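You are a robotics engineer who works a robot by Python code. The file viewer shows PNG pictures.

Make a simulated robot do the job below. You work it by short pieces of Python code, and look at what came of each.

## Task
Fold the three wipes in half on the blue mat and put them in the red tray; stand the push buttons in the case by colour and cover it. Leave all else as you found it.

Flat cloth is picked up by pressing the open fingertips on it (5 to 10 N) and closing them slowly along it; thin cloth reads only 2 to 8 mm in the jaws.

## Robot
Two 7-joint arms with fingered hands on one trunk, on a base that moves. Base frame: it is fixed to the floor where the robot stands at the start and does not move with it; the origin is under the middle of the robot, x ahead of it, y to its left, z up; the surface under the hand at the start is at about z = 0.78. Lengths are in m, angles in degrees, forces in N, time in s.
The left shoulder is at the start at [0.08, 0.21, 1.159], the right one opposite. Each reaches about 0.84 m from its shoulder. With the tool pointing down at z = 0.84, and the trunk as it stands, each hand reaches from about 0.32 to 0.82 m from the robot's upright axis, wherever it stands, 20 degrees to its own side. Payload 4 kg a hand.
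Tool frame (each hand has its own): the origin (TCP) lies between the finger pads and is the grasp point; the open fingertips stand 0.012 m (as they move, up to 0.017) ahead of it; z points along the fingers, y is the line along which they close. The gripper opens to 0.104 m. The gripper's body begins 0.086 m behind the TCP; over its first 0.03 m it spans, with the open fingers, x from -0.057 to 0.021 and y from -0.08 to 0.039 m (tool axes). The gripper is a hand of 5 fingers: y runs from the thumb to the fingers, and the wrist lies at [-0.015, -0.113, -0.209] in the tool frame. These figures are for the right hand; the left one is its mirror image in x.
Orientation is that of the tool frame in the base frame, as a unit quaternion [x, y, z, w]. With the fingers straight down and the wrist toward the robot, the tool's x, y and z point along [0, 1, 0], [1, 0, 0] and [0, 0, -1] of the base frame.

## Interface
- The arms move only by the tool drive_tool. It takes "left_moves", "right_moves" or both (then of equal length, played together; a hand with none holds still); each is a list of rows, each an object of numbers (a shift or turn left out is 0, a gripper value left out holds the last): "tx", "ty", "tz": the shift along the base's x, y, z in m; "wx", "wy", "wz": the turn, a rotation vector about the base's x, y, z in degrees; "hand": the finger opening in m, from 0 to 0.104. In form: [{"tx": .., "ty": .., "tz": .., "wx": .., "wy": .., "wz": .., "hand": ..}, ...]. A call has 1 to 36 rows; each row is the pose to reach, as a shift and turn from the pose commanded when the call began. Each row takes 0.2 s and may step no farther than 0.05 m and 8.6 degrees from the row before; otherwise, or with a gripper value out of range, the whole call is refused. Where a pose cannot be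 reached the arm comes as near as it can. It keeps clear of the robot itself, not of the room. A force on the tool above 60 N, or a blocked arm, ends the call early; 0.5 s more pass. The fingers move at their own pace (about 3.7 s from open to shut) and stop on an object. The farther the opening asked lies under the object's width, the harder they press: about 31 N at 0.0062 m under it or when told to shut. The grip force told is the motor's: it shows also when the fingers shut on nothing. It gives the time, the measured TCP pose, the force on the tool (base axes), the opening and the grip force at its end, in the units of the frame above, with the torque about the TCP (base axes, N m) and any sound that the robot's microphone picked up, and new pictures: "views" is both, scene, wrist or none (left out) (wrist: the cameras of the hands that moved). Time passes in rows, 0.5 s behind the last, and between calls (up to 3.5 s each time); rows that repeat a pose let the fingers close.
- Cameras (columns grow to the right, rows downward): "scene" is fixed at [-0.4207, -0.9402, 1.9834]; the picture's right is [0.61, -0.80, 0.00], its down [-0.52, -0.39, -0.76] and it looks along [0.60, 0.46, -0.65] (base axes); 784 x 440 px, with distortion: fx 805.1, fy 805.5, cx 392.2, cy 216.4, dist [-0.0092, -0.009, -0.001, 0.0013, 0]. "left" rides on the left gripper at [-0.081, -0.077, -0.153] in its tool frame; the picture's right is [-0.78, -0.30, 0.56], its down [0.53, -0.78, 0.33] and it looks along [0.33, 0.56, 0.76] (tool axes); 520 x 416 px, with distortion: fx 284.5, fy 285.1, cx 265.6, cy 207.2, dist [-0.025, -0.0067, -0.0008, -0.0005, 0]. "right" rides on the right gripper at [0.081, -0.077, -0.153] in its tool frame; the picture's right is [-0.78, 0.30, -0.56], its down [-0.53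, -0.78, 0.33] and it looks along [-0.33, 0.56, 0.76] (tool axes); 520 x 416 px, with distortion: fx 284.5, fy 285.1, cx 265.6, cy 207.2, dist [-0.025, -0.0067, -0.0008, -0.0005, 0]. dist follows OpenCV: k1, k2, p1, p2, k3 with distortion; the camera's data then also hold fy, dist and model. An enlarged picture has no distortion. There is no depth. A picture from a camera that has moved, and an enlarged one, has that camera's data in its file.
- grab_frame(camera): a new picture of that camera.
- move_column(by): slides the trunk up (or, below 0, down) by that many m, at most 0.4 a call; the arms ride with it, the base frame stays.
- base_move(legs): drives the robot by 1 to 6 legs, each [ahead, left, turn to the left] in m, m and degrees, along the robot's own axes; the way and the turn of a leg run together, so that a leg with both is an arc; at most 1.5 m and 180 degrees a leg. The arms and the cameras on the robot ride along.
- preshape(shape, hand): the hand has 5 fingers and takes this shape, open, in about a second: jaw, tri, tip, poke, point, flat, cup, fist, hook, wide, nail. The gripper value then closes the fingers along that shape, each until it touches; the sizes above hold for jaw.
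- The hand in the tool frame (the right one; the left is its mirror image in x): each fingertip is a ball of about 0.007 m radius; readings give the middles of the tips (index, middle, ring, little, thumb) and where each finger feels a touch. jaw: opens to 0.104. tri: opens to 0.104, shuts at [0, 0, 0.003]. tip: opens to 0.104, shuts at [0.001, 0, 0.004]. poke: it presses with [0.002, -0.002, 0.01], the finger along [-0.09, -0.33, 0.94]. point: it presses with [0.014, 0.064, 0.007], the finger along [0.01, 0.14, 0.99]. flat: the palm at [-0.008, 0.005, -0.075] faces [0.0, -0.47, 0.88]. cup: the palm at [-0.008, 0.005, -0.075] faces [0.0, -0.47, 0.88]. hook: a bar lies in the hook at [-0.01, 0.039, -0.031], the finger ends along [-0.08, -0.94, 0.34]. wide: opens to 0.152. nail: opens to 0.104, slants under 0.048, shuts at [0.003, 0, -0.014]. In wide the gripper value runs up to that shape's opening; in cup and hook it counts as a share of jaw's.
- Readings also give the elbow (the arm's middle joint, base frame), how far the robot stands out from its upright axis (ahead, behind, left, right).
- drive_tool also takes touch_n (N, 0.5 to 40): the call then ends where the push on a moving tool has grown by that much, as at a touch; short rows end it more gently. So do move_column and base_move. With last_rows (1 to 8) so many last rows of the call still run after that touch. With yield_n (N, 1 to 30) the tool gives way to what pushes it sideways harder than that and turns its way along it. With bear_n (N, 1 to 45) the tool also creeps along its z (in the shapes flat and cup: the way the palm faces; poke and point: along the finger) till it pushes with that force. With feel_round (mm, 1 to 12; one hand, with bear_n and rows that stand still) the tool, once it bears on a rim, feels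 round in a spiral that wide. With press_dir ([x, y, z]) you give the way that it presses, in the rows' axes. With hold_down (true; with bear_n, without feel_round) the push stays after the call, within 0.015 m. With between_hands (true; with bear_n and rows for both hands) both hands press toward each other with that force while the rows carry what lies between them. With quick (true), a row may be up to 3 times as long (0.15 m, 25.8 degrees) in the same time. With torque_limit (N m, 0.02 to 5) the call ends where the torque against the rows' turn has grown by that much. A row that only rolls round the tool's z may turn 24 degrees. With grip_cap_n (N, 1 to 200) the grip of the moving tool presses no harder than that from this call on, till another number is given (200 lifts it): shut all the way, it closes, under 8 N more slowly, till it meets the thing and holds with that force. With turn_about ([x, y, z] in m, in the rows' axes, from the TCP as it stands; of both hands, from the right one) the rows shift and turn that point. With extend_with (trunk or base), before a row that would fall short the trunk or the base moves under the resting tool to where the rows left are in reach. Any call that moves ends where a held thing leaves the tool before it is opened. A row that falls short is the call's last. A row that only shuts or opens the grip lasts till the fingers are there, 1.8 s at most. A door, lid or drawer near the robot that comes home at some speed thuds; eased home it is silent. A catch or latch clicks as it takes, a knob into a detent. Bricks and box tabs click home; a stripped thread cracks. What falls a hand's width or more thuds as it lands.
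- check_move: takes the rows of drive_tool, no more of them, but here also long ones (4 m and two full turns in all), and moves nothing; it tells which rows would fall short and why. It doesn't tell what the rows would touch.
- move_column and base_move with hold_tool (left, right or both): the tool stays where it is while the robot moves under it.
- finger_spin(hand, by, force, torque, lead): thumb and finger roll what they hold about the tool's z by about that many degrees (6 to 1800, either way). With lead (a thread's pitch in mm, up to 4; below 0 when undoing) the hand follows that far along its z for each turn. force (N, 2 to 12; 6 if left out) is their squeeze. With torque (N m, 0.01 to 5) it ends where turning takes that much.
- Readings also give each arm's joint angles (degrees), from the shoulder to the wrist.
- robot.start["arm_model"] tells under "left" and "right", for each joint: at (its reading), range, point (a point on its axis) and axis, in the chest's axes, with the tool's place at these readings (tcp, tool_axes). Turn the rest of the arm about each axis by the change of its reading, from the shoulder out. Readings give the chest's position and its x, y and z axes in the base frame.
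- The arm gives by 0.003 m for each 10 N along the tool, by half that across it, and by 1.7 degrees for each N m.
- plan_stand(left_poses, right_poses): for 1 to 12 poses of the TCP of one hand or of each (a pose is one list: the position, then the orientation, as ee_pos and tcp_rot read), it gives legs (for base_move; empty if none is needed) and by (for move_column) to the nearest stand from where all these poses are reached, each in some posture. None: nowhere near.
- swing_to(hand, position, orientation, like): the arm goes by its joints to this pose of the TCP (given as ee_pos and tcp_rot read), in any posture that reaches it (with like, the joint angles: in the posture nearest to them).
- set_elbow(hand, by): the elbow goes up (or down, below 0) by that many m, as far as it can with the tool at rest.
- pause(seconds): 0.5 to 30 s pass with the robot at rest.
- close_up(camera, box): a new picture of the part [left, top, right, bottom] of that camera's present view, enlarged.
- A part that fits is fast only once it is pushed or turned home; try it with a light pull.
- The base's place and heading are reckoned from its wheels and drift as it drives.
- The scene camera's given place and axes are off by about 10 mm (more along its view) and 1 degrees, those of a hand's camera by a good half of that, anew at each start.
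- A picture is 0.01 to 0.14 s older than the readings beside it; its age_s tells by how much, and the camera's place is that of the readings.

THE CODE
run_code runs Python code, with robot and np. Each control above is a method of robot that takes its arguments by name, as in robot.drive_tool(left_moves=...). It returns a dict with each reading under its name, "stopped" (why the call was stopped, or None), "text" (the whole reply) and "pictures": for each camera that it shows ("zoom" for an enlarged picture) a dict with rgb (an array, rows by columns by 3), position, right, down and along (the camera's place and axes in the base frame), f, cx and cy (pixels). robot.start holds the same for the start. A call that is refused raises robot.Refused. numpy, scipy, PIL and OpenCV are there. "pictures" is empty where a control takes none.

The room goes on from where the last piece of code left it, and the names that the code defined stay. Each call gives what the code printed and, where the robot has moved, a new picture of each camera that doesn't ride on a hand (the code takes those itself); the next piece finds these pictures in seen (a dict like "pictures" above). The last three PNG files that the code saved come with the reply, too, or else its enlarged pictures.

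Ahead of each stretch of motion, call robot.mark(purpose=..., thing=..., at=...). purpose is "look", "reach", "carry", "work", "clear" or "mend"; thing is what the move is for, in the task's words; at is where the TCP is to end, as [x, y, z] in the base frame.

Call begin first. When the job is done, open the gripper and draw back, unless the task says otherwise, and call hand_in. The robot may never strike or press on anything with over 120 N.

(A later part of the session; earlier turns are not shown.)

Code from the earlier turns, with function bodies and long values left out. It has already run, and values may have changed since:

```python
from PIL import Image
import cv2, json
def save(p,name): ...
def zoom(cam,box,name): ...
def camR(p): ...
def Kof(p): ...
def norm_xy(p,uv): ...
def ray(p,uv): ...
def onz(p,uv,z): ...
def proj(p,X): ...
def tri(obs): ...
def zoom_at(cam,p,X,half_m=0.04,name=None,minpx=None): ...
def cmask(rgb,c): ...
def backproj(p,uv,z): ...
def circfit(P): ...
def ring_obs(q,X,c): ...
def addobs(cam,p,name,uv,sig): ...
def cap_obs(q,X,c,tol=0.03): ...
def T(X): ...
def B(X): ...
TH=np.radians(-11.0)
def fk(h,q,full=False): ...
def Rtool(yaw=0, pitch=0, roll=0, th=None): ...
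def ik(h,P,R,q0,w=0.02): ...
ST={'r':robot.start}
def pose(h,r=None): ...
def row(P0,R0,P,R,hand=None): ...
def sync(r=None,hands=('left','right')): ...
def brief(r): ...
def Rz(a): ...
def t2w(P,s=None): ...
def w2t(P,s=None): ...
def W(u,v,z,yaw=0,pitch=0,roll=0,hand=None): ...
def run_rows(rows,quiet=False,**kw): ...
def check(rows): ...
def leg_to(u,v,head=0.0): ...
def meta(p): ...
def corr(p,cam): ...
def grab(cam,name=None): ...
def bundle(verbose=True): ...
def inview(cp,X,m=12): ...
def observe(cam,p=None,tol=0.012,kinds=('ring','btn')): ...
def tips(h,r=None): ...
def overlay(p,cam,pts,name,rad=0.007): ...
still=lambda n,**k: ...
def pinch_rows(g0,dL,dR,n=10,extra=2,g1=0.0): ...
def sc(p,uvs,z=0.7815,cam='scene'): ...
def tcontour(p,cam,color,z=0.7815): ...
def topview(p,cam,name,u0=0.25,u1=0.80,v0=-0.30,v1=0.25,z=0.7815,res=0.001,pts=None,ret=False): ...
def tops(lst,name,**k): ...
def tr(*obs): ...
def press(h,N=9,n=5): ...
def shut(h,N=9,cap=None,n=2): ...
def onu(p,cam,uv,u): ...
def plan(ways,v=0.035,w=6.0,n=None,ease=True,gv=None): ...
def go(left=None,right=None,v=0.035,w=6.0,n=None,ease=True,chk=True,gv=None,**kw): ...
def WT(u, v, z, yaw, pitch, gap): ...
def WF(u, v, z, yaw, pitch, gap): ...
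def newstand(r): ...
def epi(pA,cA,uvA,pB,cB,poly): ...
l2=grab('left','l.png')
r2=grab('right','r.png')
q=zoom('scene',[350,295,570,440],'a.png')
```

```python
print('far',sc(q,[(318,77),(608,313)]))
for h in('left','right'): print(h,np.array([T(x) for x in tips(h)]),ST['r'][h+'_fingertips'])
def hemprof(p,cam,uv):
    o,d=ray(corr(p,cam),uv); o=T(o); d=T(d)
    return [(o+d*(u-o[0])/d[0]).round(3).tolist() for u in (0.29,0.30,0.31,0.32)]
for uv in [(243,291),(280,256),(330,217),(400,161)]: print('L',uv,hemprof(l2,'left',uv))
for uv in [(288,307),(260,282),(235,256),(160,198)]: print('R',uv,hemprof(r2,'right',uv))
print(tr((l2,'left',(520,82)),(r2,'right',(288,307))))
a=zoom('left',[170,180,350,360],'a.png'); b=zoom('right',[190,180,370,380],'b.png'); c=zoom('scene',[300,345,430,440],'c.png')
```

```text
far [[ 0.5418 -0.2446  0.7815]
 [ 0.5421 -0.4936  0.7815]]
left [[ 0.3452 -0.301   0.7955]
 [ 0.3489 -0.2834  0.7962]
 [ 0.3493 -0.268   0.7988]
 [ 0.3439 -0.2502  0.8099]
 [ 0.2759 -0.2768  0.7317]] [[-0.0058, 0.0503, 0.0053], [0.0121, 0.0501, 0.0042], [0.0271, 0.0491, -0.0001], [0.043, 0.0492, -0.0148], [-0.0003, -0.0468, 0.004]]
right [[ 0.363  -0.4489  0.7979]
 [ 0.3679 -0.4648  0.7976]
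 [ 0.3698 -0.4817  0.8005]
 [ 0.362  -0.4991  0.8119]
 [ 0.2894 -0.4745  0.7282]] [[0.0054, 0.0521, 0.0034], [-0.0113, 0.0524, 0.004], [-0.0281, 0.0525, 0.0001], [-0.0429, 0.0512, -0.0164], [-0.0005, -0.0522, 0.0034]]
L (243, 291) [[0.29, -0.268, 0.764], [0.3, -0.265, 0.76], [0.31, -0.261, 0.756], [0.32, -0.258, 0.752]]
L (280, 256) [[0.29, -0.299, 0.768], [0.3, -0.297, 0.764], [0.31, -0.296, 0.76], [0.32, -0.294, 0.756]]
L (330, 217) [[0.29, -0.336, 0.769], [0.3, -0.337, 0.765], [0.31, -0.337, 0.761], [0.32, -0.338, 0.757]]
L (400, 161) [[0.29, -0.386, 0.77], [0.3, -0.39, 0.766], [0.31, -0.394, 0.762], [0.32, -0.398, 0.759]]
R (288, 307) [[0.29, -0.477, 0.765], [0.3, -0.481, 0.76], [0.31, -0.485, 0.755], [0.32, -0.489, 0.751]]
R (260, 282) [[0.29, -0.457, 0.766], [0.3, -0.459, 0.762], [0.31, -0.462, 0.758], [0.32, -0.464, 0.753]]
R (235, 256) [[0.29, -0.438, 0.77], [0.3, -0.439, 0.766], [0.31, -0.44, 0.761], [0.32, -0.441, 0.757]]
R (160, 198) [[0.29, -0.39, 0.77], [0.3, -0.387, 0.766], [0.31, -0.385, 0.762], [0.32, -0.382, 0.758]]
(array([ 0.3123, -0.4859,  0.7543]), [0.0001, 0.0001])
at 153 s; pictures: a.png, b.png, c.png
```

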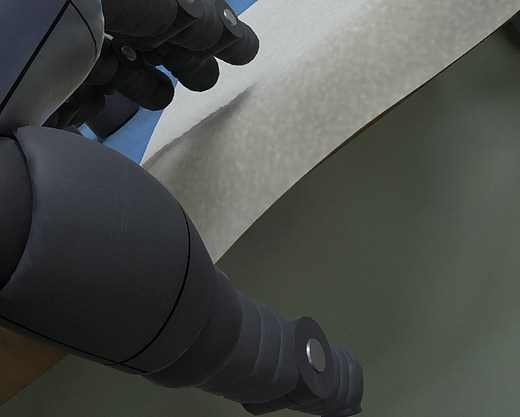

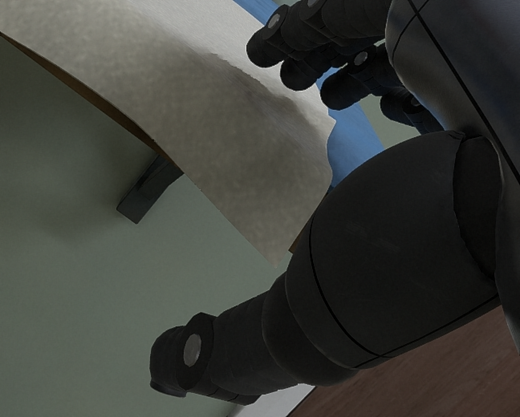

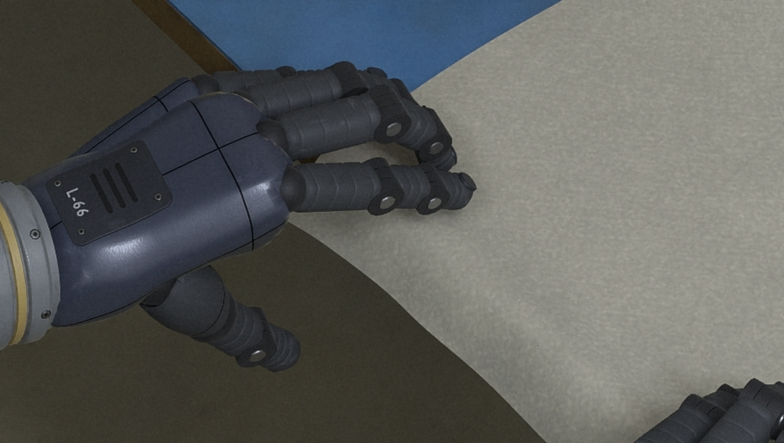

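```python
print(epi(c,'scene',(320,240),l2,'left',[(243,291),(280,256),(330,217)]),epi(c,'scene',(390,292),l2,'left',[(243,291),(280,256),(330,217),(400,161)]))
robot.mark(purpose='reach',thing='white wipe: clamp the near hem',at=[float(x) for x in WT(0.306,-0.466,0.78,15,50,0)[0]])
r=go(left=[WT(0.284,-0.277,0.735,-15,49,0.075),WT(0.298,-0.279,0.745,-15,56,0.046)],right=[WT(0.289,-0.472,0.735,15,49,0.075),WT(0.298,-0.470,0.745,15,56,0.046)],gv=0.005,ease=False)
for h in('left','right'): print(h,np.array([T(x) for x in tips(h)]),ST['r'][h+'_fingertips'])
a=zoom('left',[170,170,370,380],'a.png'); b=zoom('right',[170,170,370,380],'b.png'); c=zoom('scene',[300,345,430,440],'c.png')
```

```text
(array([ 0.3065, -0.2619,  0.7579]), [0.0007, 0.0007]) (array([ 0.3106, -0.3   ,  0.7602]), [0.0001, 0.0001])
t=154.9 stopped=None
 left T[ 0.3122 -0.2824  0.7727] F[ 0.5 -0.3 -2. ] gap 0.0486 grip 6.8 q[ -50   -9  -17   82 -108  -55  113]
 right T[ 0.3123 -0.4653  0.7725] F[ 2.2 -0.8 -2.9] gap 0.0461 grip 0.0 q[  65  -23   -3   91   96  -79 -113]
left [[ 0.3314 -0.293   0.7971]
 [ 0.335  -0.277   0.7955]
 [ 0.3352 -0.2608  0.798 ]
 [ 0.3317 -0.2425  0.8067]
 [ 0.2974 -0.2784  0.7446]] [[-0.0053, 0.0321, 0.0039], [0.0111, 0.0305, 0.0042], [0.0268, 0.0303, -0.0005], [0.0435, 0.033, -0.0121], [0.0002, -0.0319, 0.0031]]
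right [[ 0.3307 -0.454   0.7953]
 [ 0.3338 -0.4706  0.7942]
 [ 0.3355 -0.4872  0.7976]
 [ 0.3321 -0.5049  0.8068]
 [ 0.2988 -0.4689  0.7443]] [[0.0062, 0.0305, 0.0043], [-0.0107, 0.0289, 0.0039], [-0.0271, 0.0302, -0.0002], [-0.0434, 0.0334, -0.0119], [-0.0001, -0.0312, 0.0043]]
at 155 s; pictures: scene, a.png, b.png, c.png
```

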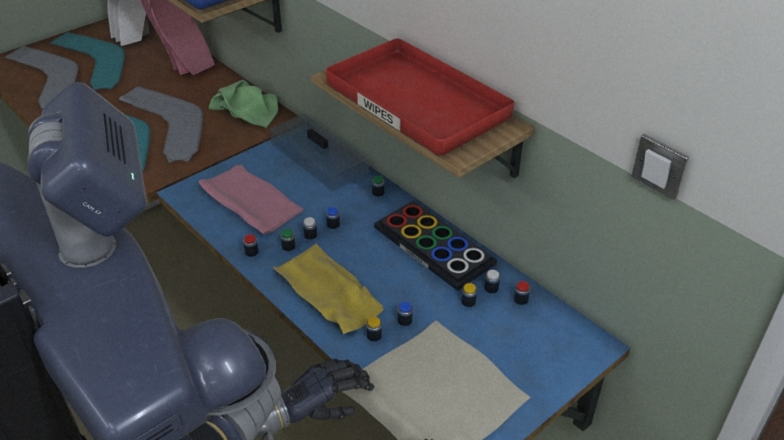

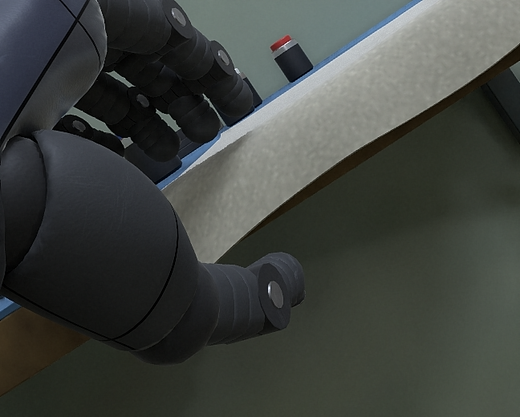

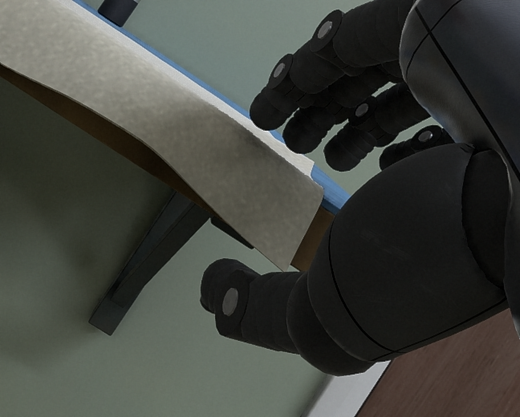

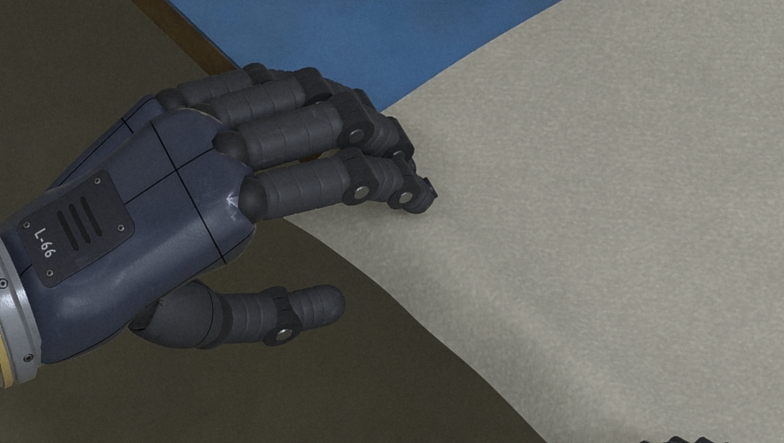

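```python
r=go(left=[WT(0.3165,-0.279,0.747,-15,56,0.046),WT(0.3165,-0.279,0.767,-15,55,0.040),WT(0.311,-0.279,0.779,-15,50,0.028)],
     right=[WT(0.3160,-0.466,0.746,15,56,0.046),WT(0.3160,-0.466,0.767,15,55,0.040),WT(0.310,-0.466,0.779,15,50,0.028)],v=0.008,gv=0.005,ease=False)
a=zoom('left',[170,170,370,380],'a.png'); b=zoom('right',[170,170,370,380],'b.png'); c=zoom('scene',[300,345,430,440],'c.png')
```

```text
t=157.0 stopped=None
 left T[ 0.3223 -0.2815  0.7982] F[ 0.6  1.9 -2.8] gap 0.0306 grip 0.1 q[-47  -9 -17  92 -95 -49  97]
 right T[ 0.321  -0.4624  0.7976] F[ 1.3 -0.8 -0.6] gap 0.0292 grip 0.0 q[  65  -25   -5  102   88  -74 -103]
at 157 s; pictures: scene, a.png, b.png, c.png
```

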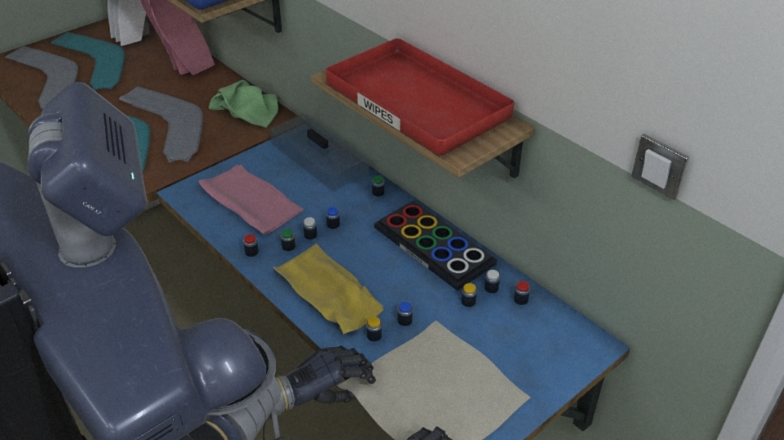

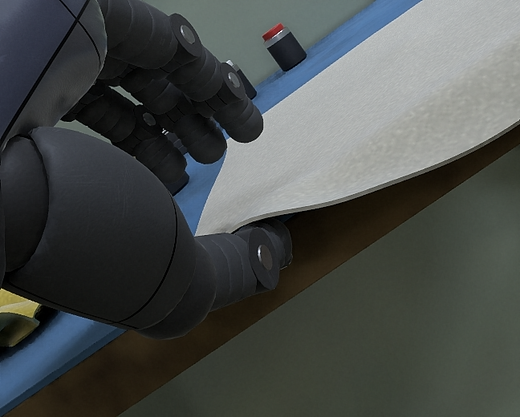

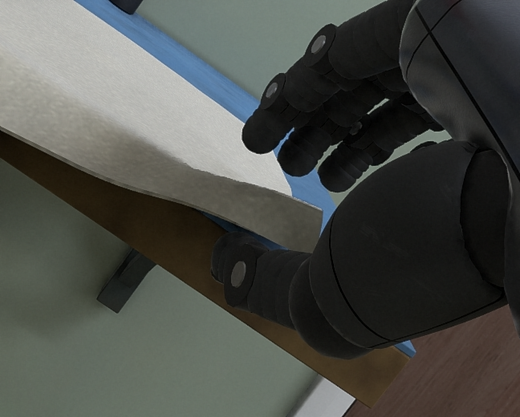

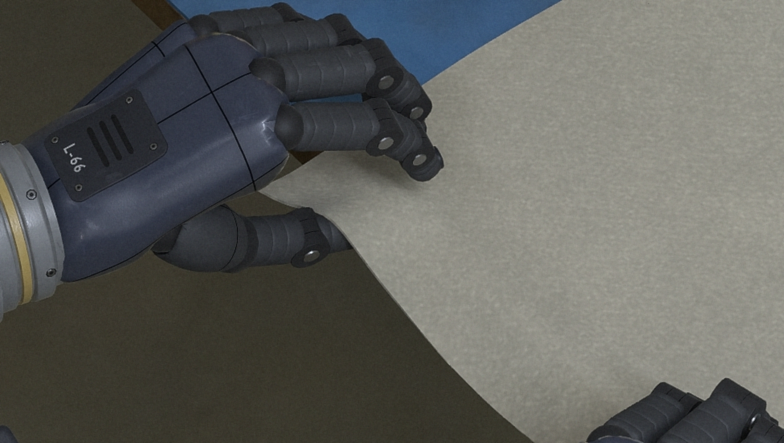

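```python
r=go(left=[WT(0.311,-0.279,0.781,-15,47,0.0)],right=[WT(0.309,-0.466,0.781,15,47,0.0)],n=6,ease=False,grip_cap_n=13)
r=run_rows({'left':still(1,hand=0.0),'right':still(1,hand=0.0)},grip_cap_n=13)
print(r['left_fingertips'],r['right_fingertips'])
a=zoom('left',[170,170,370,380],'a.png'); b=zoom('right',[170,170,370,380],'b.png'); c=zoom('scene',[300,345,500,440],'c.png')
```

```text
t=159.0 stopped=None
 left T[ 0.3141 -0.2788  0.7895] F[ 2.2  2.  -1. ] gap 0.0000 grip 0.0 q[-47 -10 -18  92 -92 -50  94]
 right T[ 0.3118 -0.4644  0.7888] F[ 0.8 -0.9  0.8] gap 0.0000 grip 0.0 q[  64  -25   -4  102   86  -74 -102]
t=159.8 stopped=None
 left T[ 0.314  -0.2787  0.7893] F[ 2.   2.2 -1.1] gap 0.0000 grip 12.9 q[-47 -10 -18  92 -92 -50  94]
 right T[ 0.3117 -0.4645  0.7888] F[ 0.8 -0.9  1. ] gap 0.0000 grip 13.1 q[  64  -25   -4  102   86  -74 -102]
[[-0.007, 0.0047, 0.0048], [0.0108, 0.0023, 0.0043], [0.0271, 0.0002, 0.0], [0.0423, 0.0021, -0.0122], [-0.0014, -0.0068, 0.0039]] [[0.0079, 0.0021, 0.0039], [-0.0109, 0.0025, 0.0046], [-0.027, 0.0, 0.0002], [-0.043, 0.0015, -0.0131], [-0.0002, -0.0081, 0.0046]]
at 160 s; pictures: scene, a.png, b.png, c.png
```

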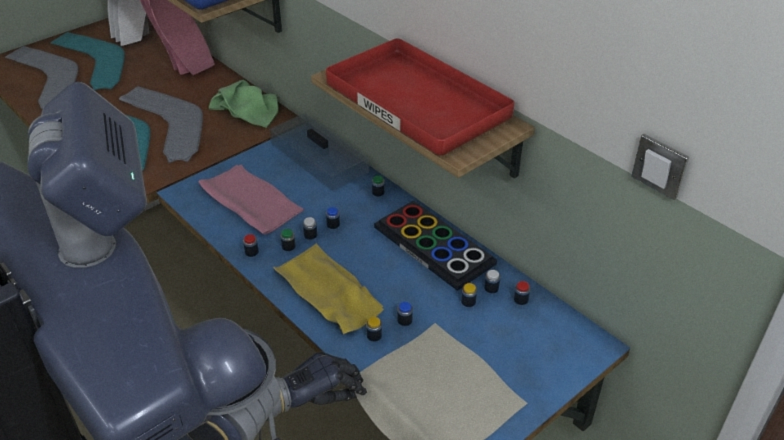

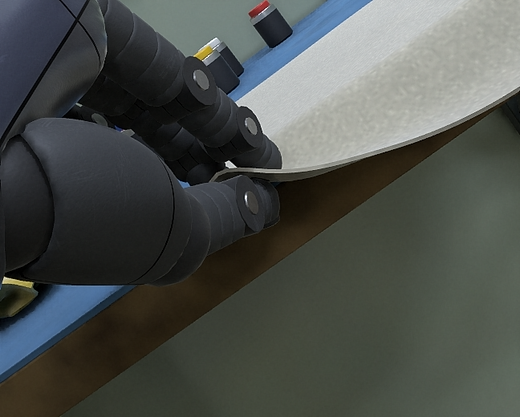

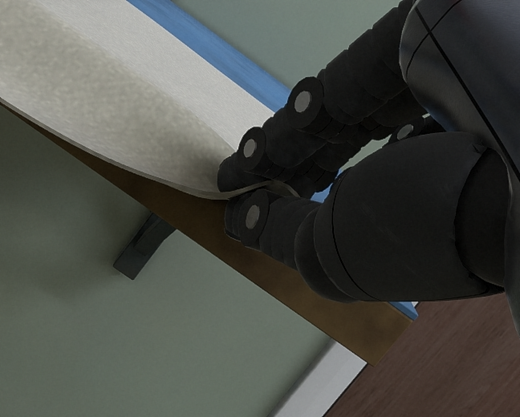

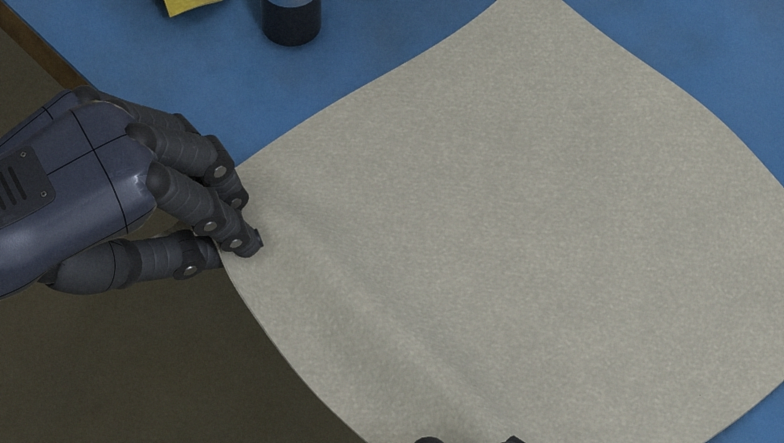

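```python
q=zoom('scene',[350,295,570,440],'a.png')
def corner_near(p,cam,X0,color,z=0.7815,rad=0.025,dirv=(1,1)):
    # extreme point of the cloth's mask along a table direction, near X0
    cp=corr(p,cam); hsv=cv2.cvtColor(cv2.GaussianBlur(p['rgb'],(0,0),1),cv2.COLOR_RGB2HSV).astype(int); h,s,v=hsv[...,0],hsv[...,1],hsv[...,2]
    m={'white':(s<60)&(v>85),'yellow':(h>18)&(h<34)&(s>120)&(v>50),'pink':((h>155)|(h<4))&(s>55)&(v>50)}[color]
    m=cv2.morphologyEx(m.astype(np.uint8),cv2.MORPH_OPEN,np.ones((3,3),np.uint8))
    uv=np.argwhere(m>0)[:,::-1].astype(float); P=backproj(cp,uv,z); c,s_=np.cos(TH),np.sin(TH); Q=np.c_[c*P[:,0]+s_*P[:,1],-s_*P[:,0]+c*P[:,1]]
    k=np.linalg.norm(Q-np.array(X0),axis=1)<rad; Q=Q[k]; return Q[np.argmax(Q@np.array(dirv,float))]
FL=corner_near(q,'scene',(0.54,-0.245),'white',dirv=(1,1)); FR=corner_near(q,'scene',(0.535,-0.495),'white',dirv=(1,-1)); print(FL,FR)
uL=FL[0]+(FL[0]-0.251)-0.314-0.010; uR=FR[0]+(FR[0]-0.251)-0.312-0.010
vL=-0.279+(FL[1]+0.2446); vR=-0.4635+(FR[1]+0.4936); print(uL,uR,vL,vR)
assert 0.48<uL<0.53 and 0.47<uR<0.53
robot.mark(purpose='work',thing='white wipe: fold in half',at=[float(x) for x in W(uR,vR,0.80)[0]])
f=lambda a,b,t:a+(b-a)*t
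r=go(left=[W(0.326,-0.280,0.826,-15,43),W(f(0.314,uL,0.26),-0.280,0.862,-15,33),W(f(0.314,uL,0.55),f(-0.28,vL,.6),0.868,-15,21),W(f(0.314,uL,0.84),vL,0.843,-15,9),W(uL-0.003,vL,0.805,-15,0)],
     right=[W(0.324,-0.463,0.826,15,43),W(f(0.312,uR,0.26),-0.463,0.862,14,33),W(f(0.312,uR,0.55),f(-0.463,vR,.6),0.868,13,21),W(f(0.312,uR,0.84),vR,0.843,12,9),W(uR-0.003,vR,0.805,11,0)],v=0.02,w=5)
l2=grab('left','l.png'); r2=grab('right','r.png'); q=zoom('scene',[350,295,570,440],'a.png')
```

```text
[ 0.536  -0.2498] [ 0.528  -0.4966]
0.49690389711735783 0.4830249984101342 -0.28420980350940683 -0.46645478628762205
t=163.3 stopped=None
 left T[ 0.4935 -0.2837  0.8051] F[-0.4  0.2  0.2] gap 0.0000 grip 13.6 q[-32  38  -2  69 -11 -72  20]
 right T[ 0.48   -0.4659  0.805 ] F[-3.   0.3 -0.3] gap 0.0000 grip 13.0 q[ 38  27 -32  90  23 -77 -14]
at 163 s; pictures: scene, l.png, r.png, a.png
```

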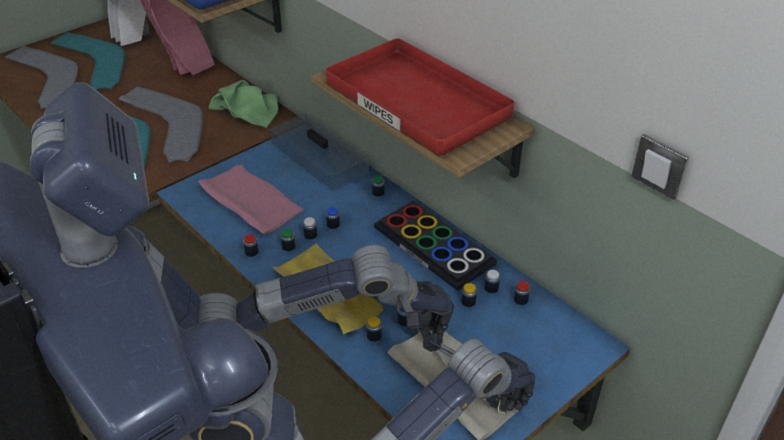

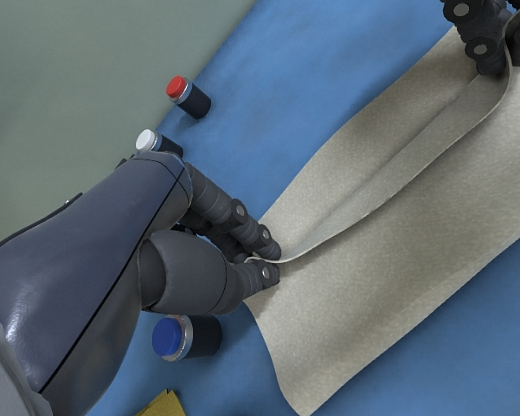

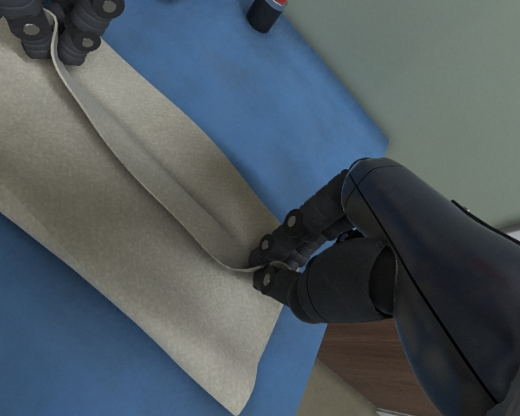

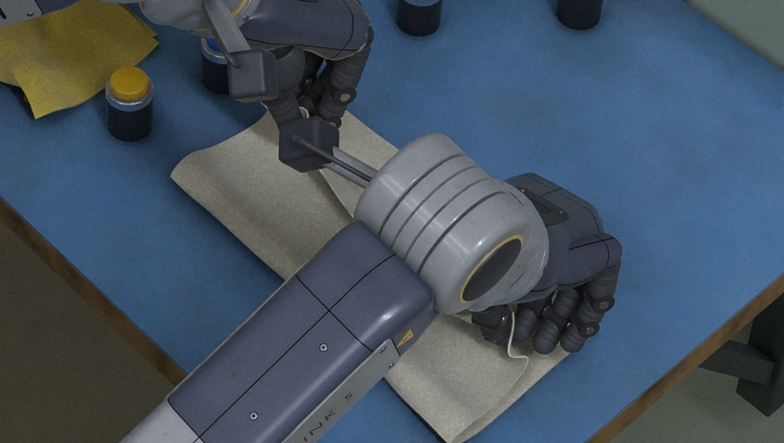

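```python
print('fold',sc(q,[(170,177),(450,443)],0.787),sc(l2,[(305,415)],0.787,'left'),sc(r2,[(238,415)],0.787,'right'))
print('hem',sc(l2,[(258,222),(450,30)],0.7815,'left'),sc(r2,[(103,38),(281,225)],0.7815,'right'))
r=go(left=[W(uL+0.003,vL+0.002,0.801,-17,-8)],right=[W(uR+0.005,vR-0.003,0.801,15,-8)],n=4)
l2=grab('left','l.png'); r2=grab('right','r.png')
```

```text
fold [[ 0.4114 -0.2476  0.787 ]
 [ 0.4039 -0.4965  0.787 ]] [[ 0.4138 -0.2472  0.787 ]] [[ 0.4036 -0.4995  0.787 ]]
hem [[ 0.5358 -0.2903  0.7815]
 [ 0.528  -0.4813  0.7815]] [[ 0.5384 -0.2771  0.7815]
 [ 0.5286 -0.4652  0.7815]]
t=164.7 stopped=None
 left T[ 0.4992 -0.2824  0.8019] F[-0.4 -0.8  1.7] gap 0.0000 grip 12.7 q[-31  45  -1  60  -7 -77  15]
 right T[ 0.4879 -0.4684  0.8007] F[-1.2 -0.6 -3.1] gap 0.0000 grip 12.7 q[ 35  35 -32  81  26 -83 -14]
at 165 s; pictures: scene, l.png, r.png
```

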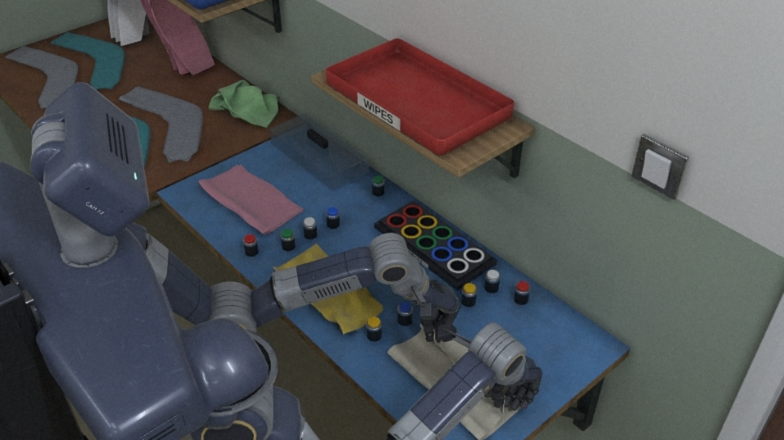

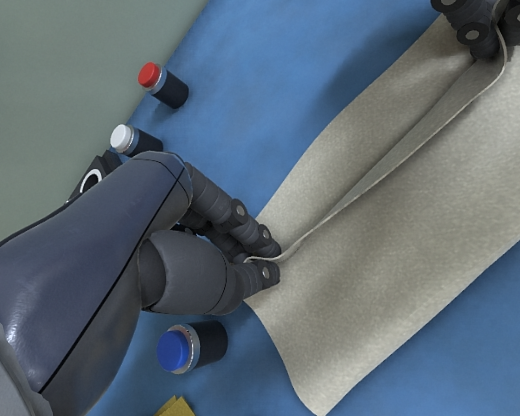

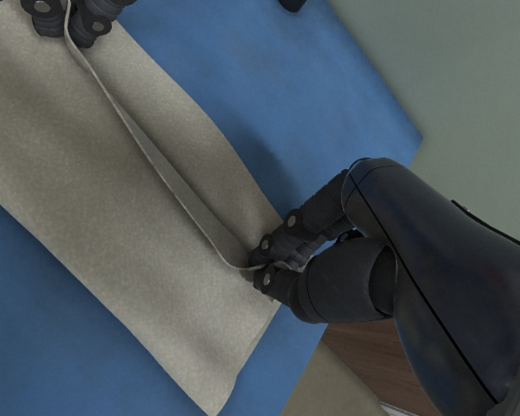

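```python
r=go(left=[W(uL+0.014,vL+0.002,0.802,-17,-6,hand=0.026)],right=[W(uR+0.016,vR-0.003,0.802,15,-6,hand=0.026)],n=5,ease=False)
robot.mark(purpose='clear',thing='white wipe',at=[float(x) for x in W(0.45,-0.465,0.88)[0]])
r=go(left=[W(uL+0.040,vL,0.812,-16,-2,hand=0.036),W(0.52,vL,0.85,-15,5,hand=0.04),W(0.45,-0.285,0.875,-15,10,hand=0.04)],right=[W(uR+0.042,vR,0.812,14,-2,hand=0.036),W(0.51,vR,0.85,13,5,hand=0.04),W(0.445,-0.466,0.875,13,10,hand=0.04)],v=[0.012,0.025,0.03])
l2=grab('left','l.png'); r2=grab('right','r.png')
tops([(l2,'left'),(r2,'right')],'t.png',u0=0.36,u1=0.60,v0=-0.55,v1=-0.20,z=0.784,res=0.0006)
```

```text
t=166.1 stopped=None
 left T[ 0.511  -0.2817  0.8022] F[ 0.2 -0.2 -0.1] gap 0.0259 grip 0.0 q[-31  45  -1  59  -7 -74  15]
 right T[ 0.4996 -0.4697  0.8018] F[-0.9 -1.7 -2.9] gap 0.0245 grip 0.0 q[ 34  35 -31  80  27 -80 -15]
t=168.7 stopped=None
 left T[ 0.4501 -0.285   0.8747] F[ 0.4  0.5 -0.5] gap 0.0400 grip 0.0 q[-35  31  -5  90 -16 -78  23]
 right T[ 0.445  -0.4657  0.875 ] F[-1.7 -0.2 -0.5] gap 0.0389 grip 0.0 q[ 42  21 -27 108  28 -82 -18]
at 169 s; pictures: scene, l.png, r.png, t.png
```

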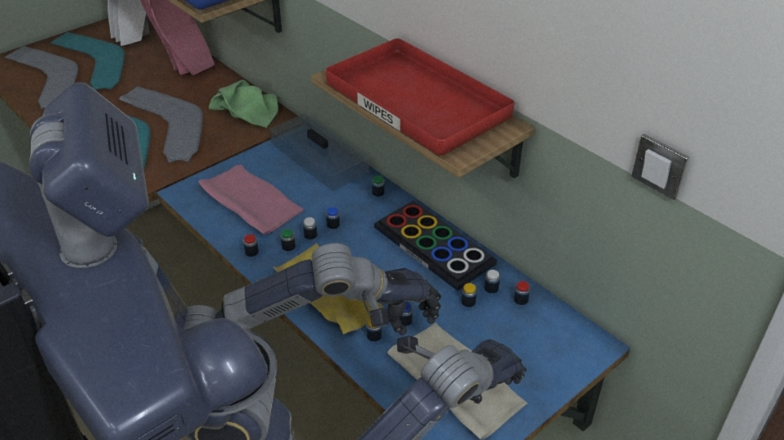

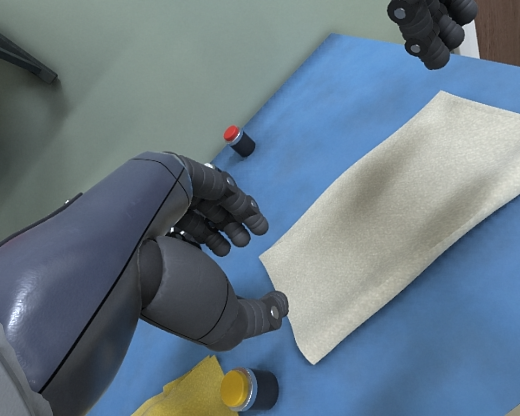

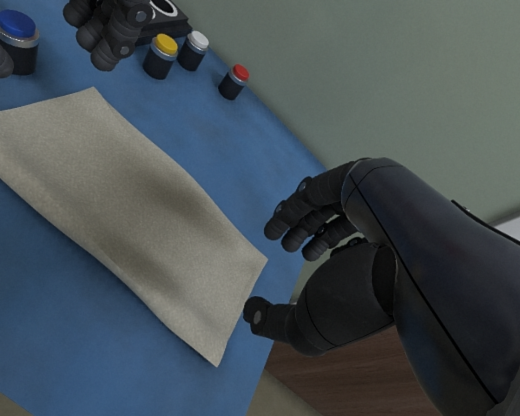

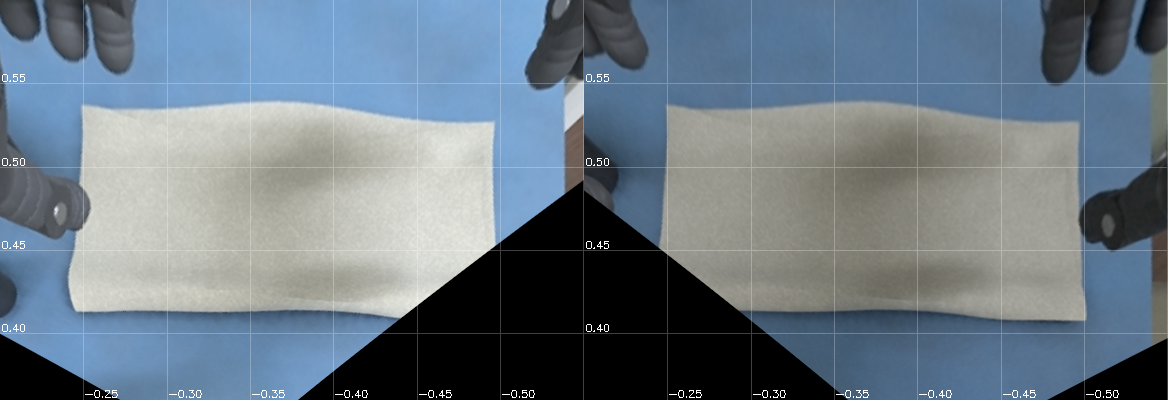

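```python
a=zoom('left',[260,280,400,392],'a.png')
robot.mark(purpose='reach',thing='white wipe: take it by the fold',at=[float(x) for x in WF(0.433,-0.466,0.79,8,3,0.04)[0]])
r=go(left=[WF(0.438,-0.290,0.83,-13,4,0.04),WF(0.438,-0.290,0.800,-12,3,0.04)],right=[WF(0.433,-0.466,0.83,10,4,0.04),WF(0.433,-0.466,0.800,10,3,0.04)],v=0.022)
r=go(left=[WF(0.438,-0.290,0.7895,-12,3,0.04)],right=[WF(0.433,-0.466,0.7900,10,3,0.04)],n=3,ease=False)
for h in('left','right'): print(h,np.array([T(x) for x in tips(h)]))
l2=grab('left','l.png'); r2=grab('right','r.png')
```

```text
t=170.5 stopped=None
 left T[ 0.4109 -0.2839  0.8029] F[ 1.8 -1.1 -1.6] gap 0.0400 grip 0.0 q[-38  25  -6  87 -18 -78  30]
 right T[ 0.406  -0.4706  0.8024] F[-1.4  0.3 -0.1] gap 0.0389 grip 0.0 q[ 44  10 -28 107  21 -79 -23]
t=171.4 stopped=None
 left T[ 0.4113 -0.2839  0.7932] F[ 1.1 -0.5  1.5] gap 0.0400 grip 0.2 q[-38  24  -6  86 -18 -76  30]
 right T[ 0.4067 -0.4704  0.7943] F[-1.7 -0.8  2.8] gap 0.0392 grip 0.0 q[ 44   9 -27 106  21 -77 -24]
left [[ 0.4364 -0.2955  0.7897]
 [ 0.4406 -0.2794  0.7914]
 [ 0.4433 -0.263   0.7952]
 [ 0.4491 -0.2477  0.8068]
 [ 0.3856 -0.2772  0.7892]]
right [[ 0.4332 -0.4593  0.7914]
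 [ 0.4348 -0.4763  0.7915]
 [ 0.4381 -0.4931  0.7952]
 [ 0.443  -0.5077  0.8079]
 [ 0.3803 -0.4756  0.7904]]
at 171 s; pictures: scene, a.png, l.png, r.png
```

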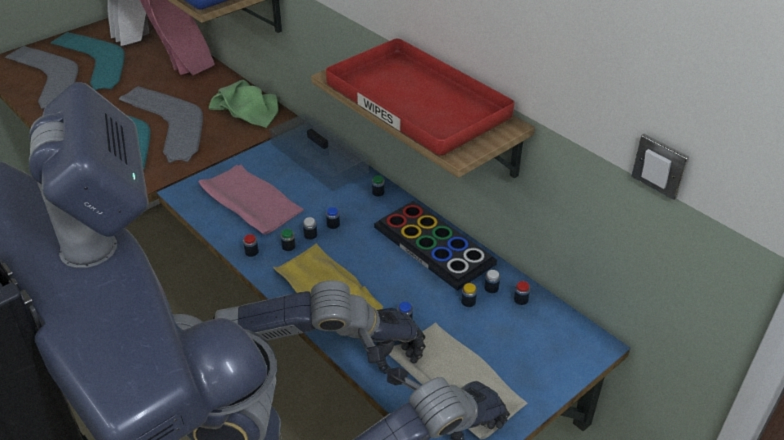

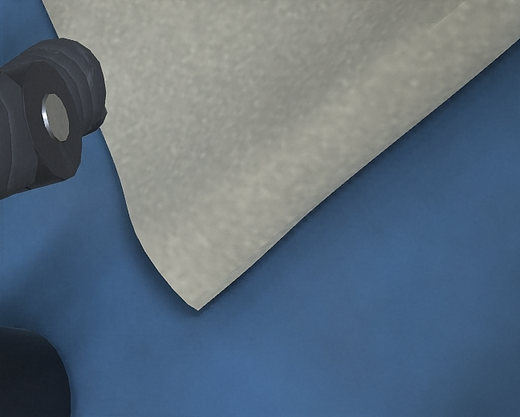

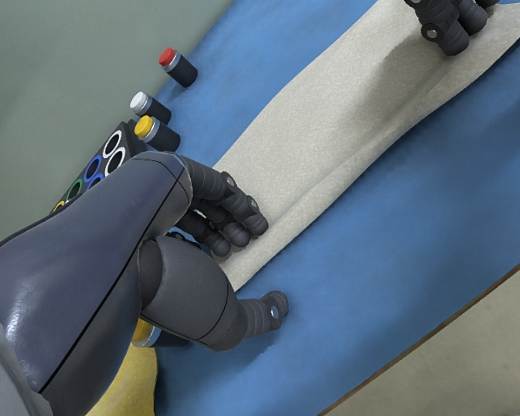

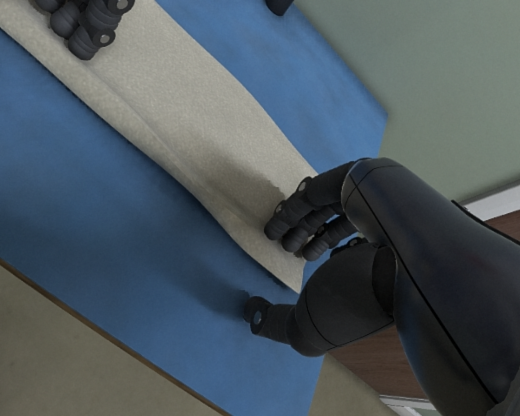

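```python
r=go(left=[WF(0.490,-0.290,0.7895,-12,2,0.04)],right=[WF(0.485,-0.466,0.7900,10,2,0.04)],n=8)
l2=grab('left','l.png'); r2=grab('right','r.png')
tops([(l2,'left'),(r2,'right')],'t.png',u0=0.38,u1=0.64,v0=-0.55,v1=-0.20,z=0.784,res=0.0006,pts=[T(x) for x in np.vstack([tips('left'),tips('right')])])
```

```text
t=173.6 stopped=None
 left T[ 0.4632 -0.2838  0.7929] F[-0.8  2.4  1. ] gap 0.0392 grip 0.0 q[-34  32  -4  76 -15 -72  27]
 right T[ 0.458  -0.4701  0.7938] F[-1.6  1.4  0.3] gap 0.0396 grip 0.0 q[ 41  20 -32  95  22 -74 -16]
at 174 s; pictures: scene, l.png, r.png, t.png
```

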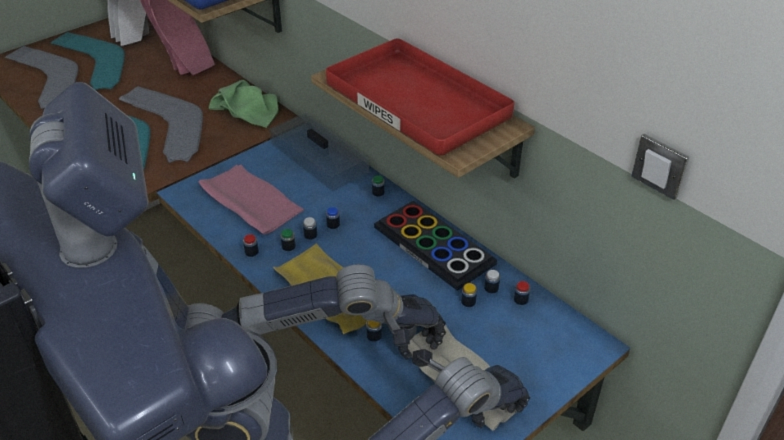

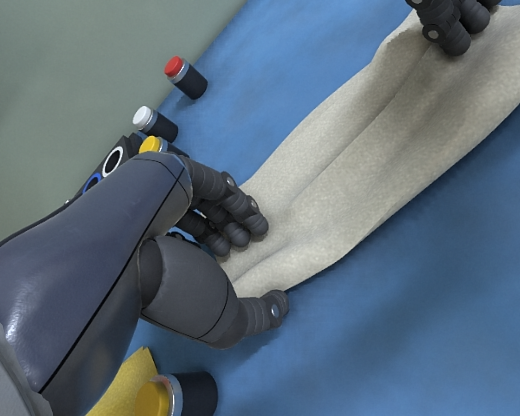

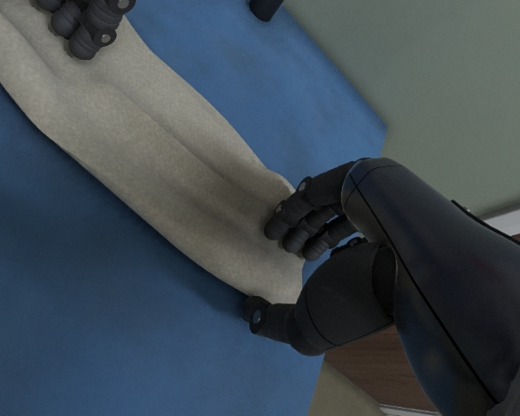

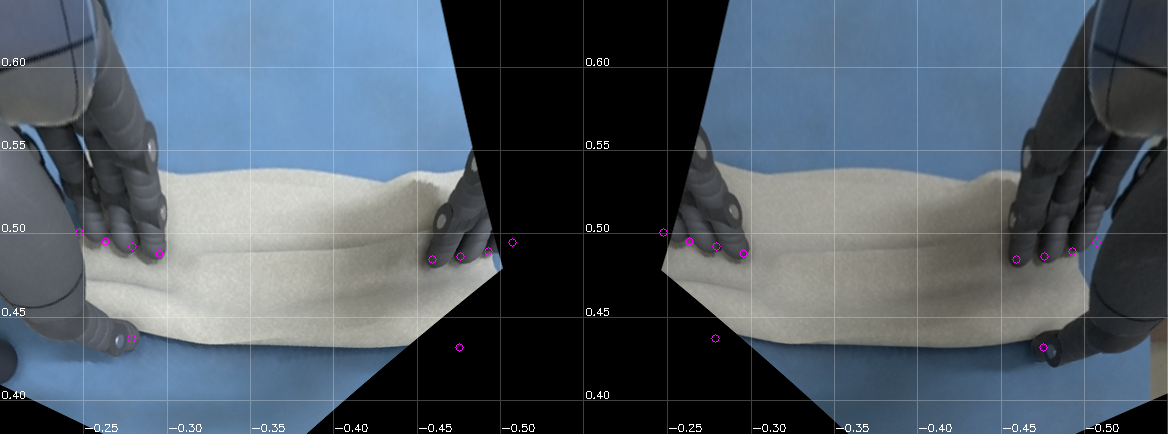

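```python
a=zoom('left',[190,160,370,340],'a.png'); b=zoom('right',[190,150,370,340],'b.png'); c=zoom('scene',[430,350,560,440],'c.png')
```

```text
at 174 s; pictures: a.png, b.png, c.png
```

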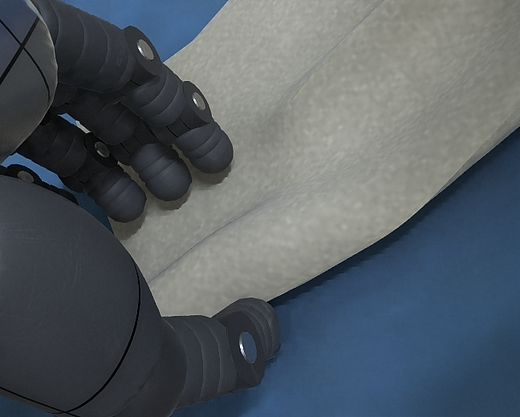

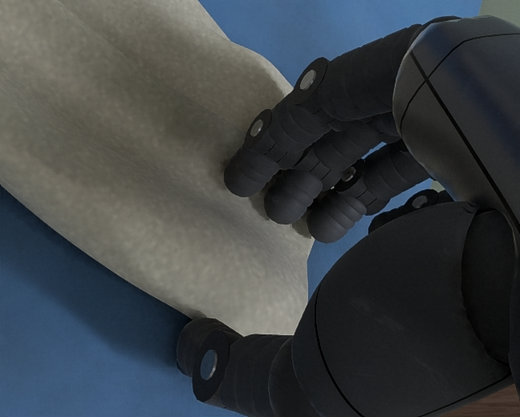

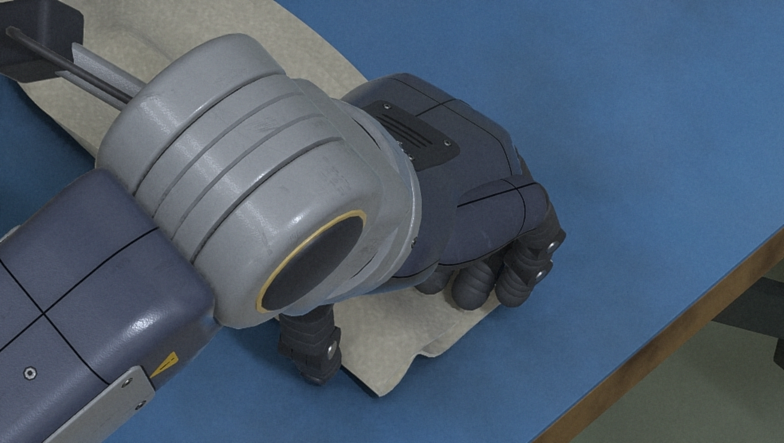

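```python
def onv(p,cam,uv,v):
    o,d=ray(corr(p,cam),uv); o=T(o); d=T(d); return o+d*(v-o[1])/d[1]
for uv in [(380,397),(400,378),(410,366),(418,354),(435,358),(470,328),(497,305)]: print(uv,[onv(c,'scene',uv,v)[[0,2]].round(3).tolist() for v in(-0.494,-0.499)])
print(epi(c,'scene',(418,354),b,'right',[(312,240),(306,265),(309,300),(297,328)]))
print(epi(c,'scene',(435,358),b,'right',[(312,240),(306,265),(309,300),(297,328)]))
print('nose kink',tr((l2,'left',(340,257)),(r2,'right',(55,142))))
d=zoom('scene',[478,405,520,437],'a.png'); e=zoom('left',[380,0,520,150],'b.png'); f_=zoom('right',[0,0,170,190],'c.png')
```

```text
(380, 397) [[0.442, 0.775], [0.435, 0.787]]
(400, 378) [[0.452, 0.777], [0.445, 0.789]]
(410, 366) [[0.457, 0.78], [0.45, 0.791]]
(418, 354) [[0.461, 0.783], [0.454, 0.795]]
(435, 358) [[0.471, 0.771], [0.464, 0.783]]
(470, 328) [[0.49, 0.772], [0.483, 0.784]]
(497, 305) [[0.504, 0.773], [0.497, 0.785]]
(array([ 0.4555, -0.4978,  0.7923]), [0.0001, 0.0001])
(array([ 0.4616, -0.5009,  0.7876]), [0.0001, 0.0001])
nose kink (array([ 0.4451, -0.3208,  0.7593]), [0.0002, 0.0002])
at 174 s; pictures: a.png, b.png, c.png
```

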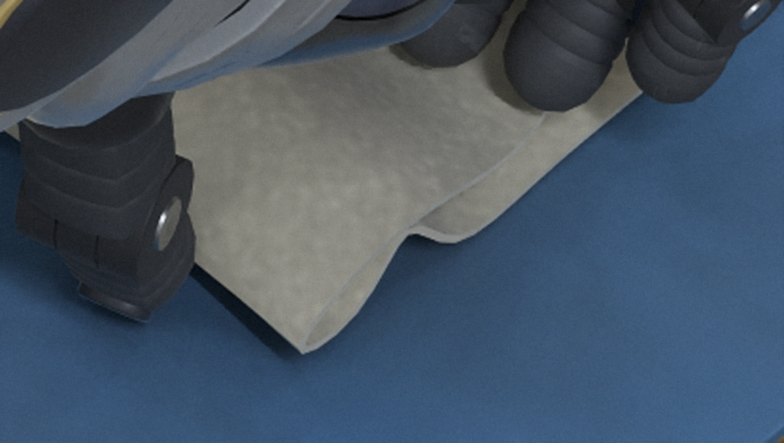

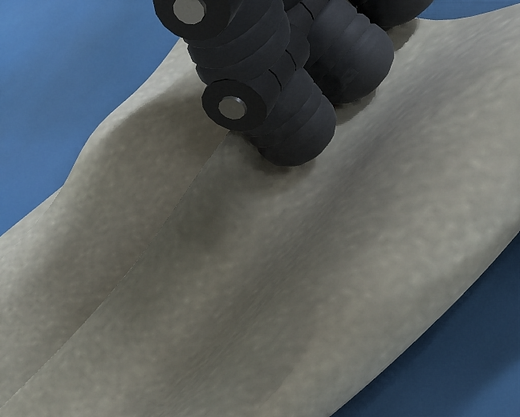

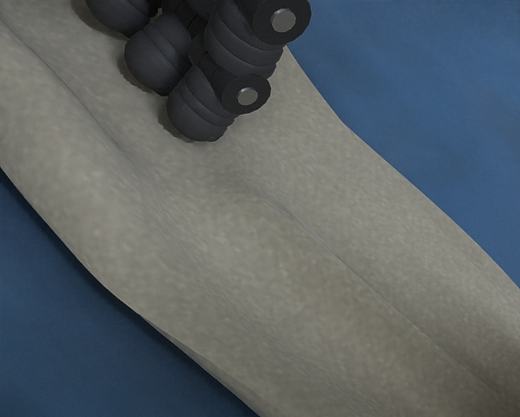

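```python
def shut_both(dz=0.0,cap=13,n=8):
    rows=[dict(tx=0.0002*(i+1)/n*(1 if i%2 else -1),tz=float(dz*(i+1)/n),hand=0.0) for i in range(n)]
    rows[-1]['tx']=0.0
    r=run_rows({'left':rows,'right':rows},grip_cap_n=cap,quiet=True)
    if min(r['left_grasp_force'],r['right_grasp_force'])<cap*0.7:
        r=run_rows({'left':still(1,hand=0.0),'right':still(1,hand=0.0)},grip_cap_n=cap,quiet=True)
    brief(ST['r']); print(r['left_fingertips'],r['right_fingertips']); return r
r=shut_both(dz=0.001)
a=zoom('left',[190,160,370,340],'a.png'); b=zoom('right',[190,150,370,340],'b.png'); c=zoom('scene',[470,390,540,440],'c.png')
```

```text
t=177.4 stopped=None
 left T[ 0.4623 -0.2844  0.7941] F[-1.8  0.8  3. ] gap 0.0000 grip 12.8 q[-34  32  -4  76 -15 -72  27]
 right T[ 0.459  -0.4705  0.7963] F[ 0.9 -0.9 -0.9] gap 0.0000 grip 13.4 q[ 41  20 -32  95  22 -74 -16]
[[-0.0079, 0.0023, 0.004], [0.0112, 0.0039, 0.0038], [0.0268, -0.0001, 0.0009], [0.0439, 0.001, -0.0117], [-0.0009, -0.0118, 0.0041]] [[0.0086, 0.0052, 0.0045], [-0.0097, 0.0062, 0.0052], [-0.0285, 0.0002, 0.0007], [-0.0429, 0.0019, -0.013], [0.0014, -0.0106, 0.0045]]
at 177 s; pictures: scene, a.png, b.png, c.png
```

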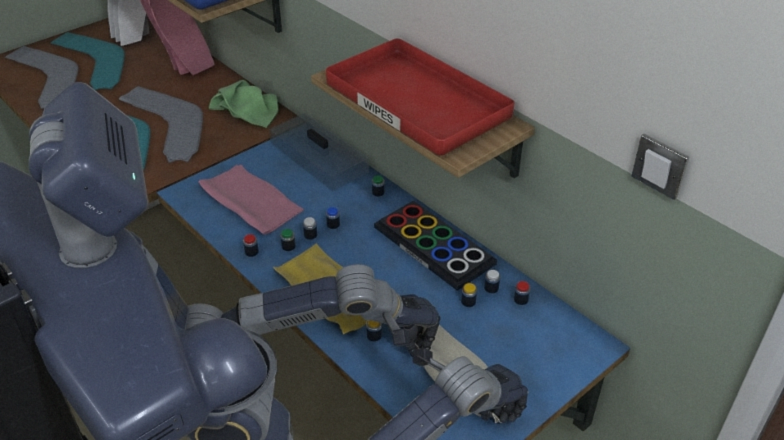

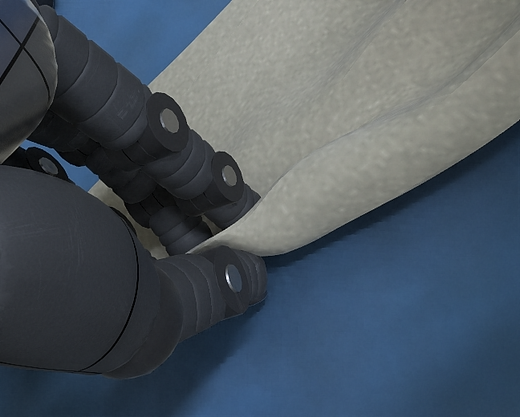

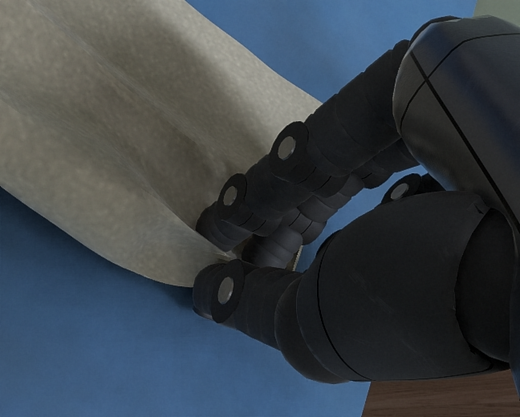

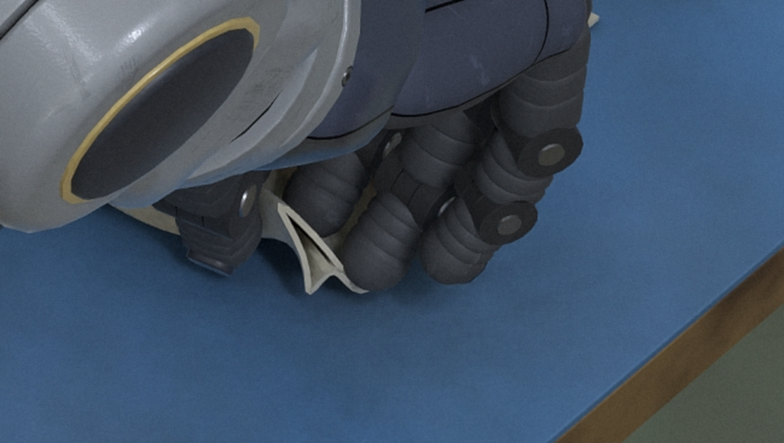

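```python
l2=grab('left'); r2=grab('right'); t0=np.hstack([topview(p,c_,None,ret=True,u0=0.34,u1=0.58,v0=-0.55,v1=-0.20,z=0.784,res=0.0006) for p,c_ in[(l2,'left'),(r2,'right')]])
robot.mark(purpose='carry',thing='white wipe: to the edge of the mat',at=[float(x) for x in W(0.40,-0.47,0.80)[0]])
r=go(left=[W(0.45,-0.283,0.799,-12,4),W(0.402,-0.282,0.801,-12,12)],right=[W(0.447,-0.471,0.800,10,4),W(0.399,-0.472,0.801,10,12)],v=0.012)
l2=grab('left','l.png'); r2=grab('right','r.png'); t1=np.hstack([topview(p,c_,None,ret=True,u0=0.34,u1=0.58,v0=-0.55,v1=-0.20,z=0.784,res=0.0006) for p,c_ in[(l2,'left'),(r2,'right')]])
Image.fromarray(np.vstack([t0,t1])).save('t.png')
```

```text
t=179.3 stopped=None
 left T[ 0.4014 -0.282   0.8016] F[ 0.2 -2.2 -0.8] gap 0.0000 grip 12.5 q[-39  17  -8  93 -26 -69  36]
 right T[ 0.3994 -0.4712  0.801 ] F[ 2.1  1.1 -0.9] gap 0.0000 grip 13.1 q[ 50   1 -27 110  26 -69 -32]
at 179 s; pictures: scene, l.png, r.png, t.png
```

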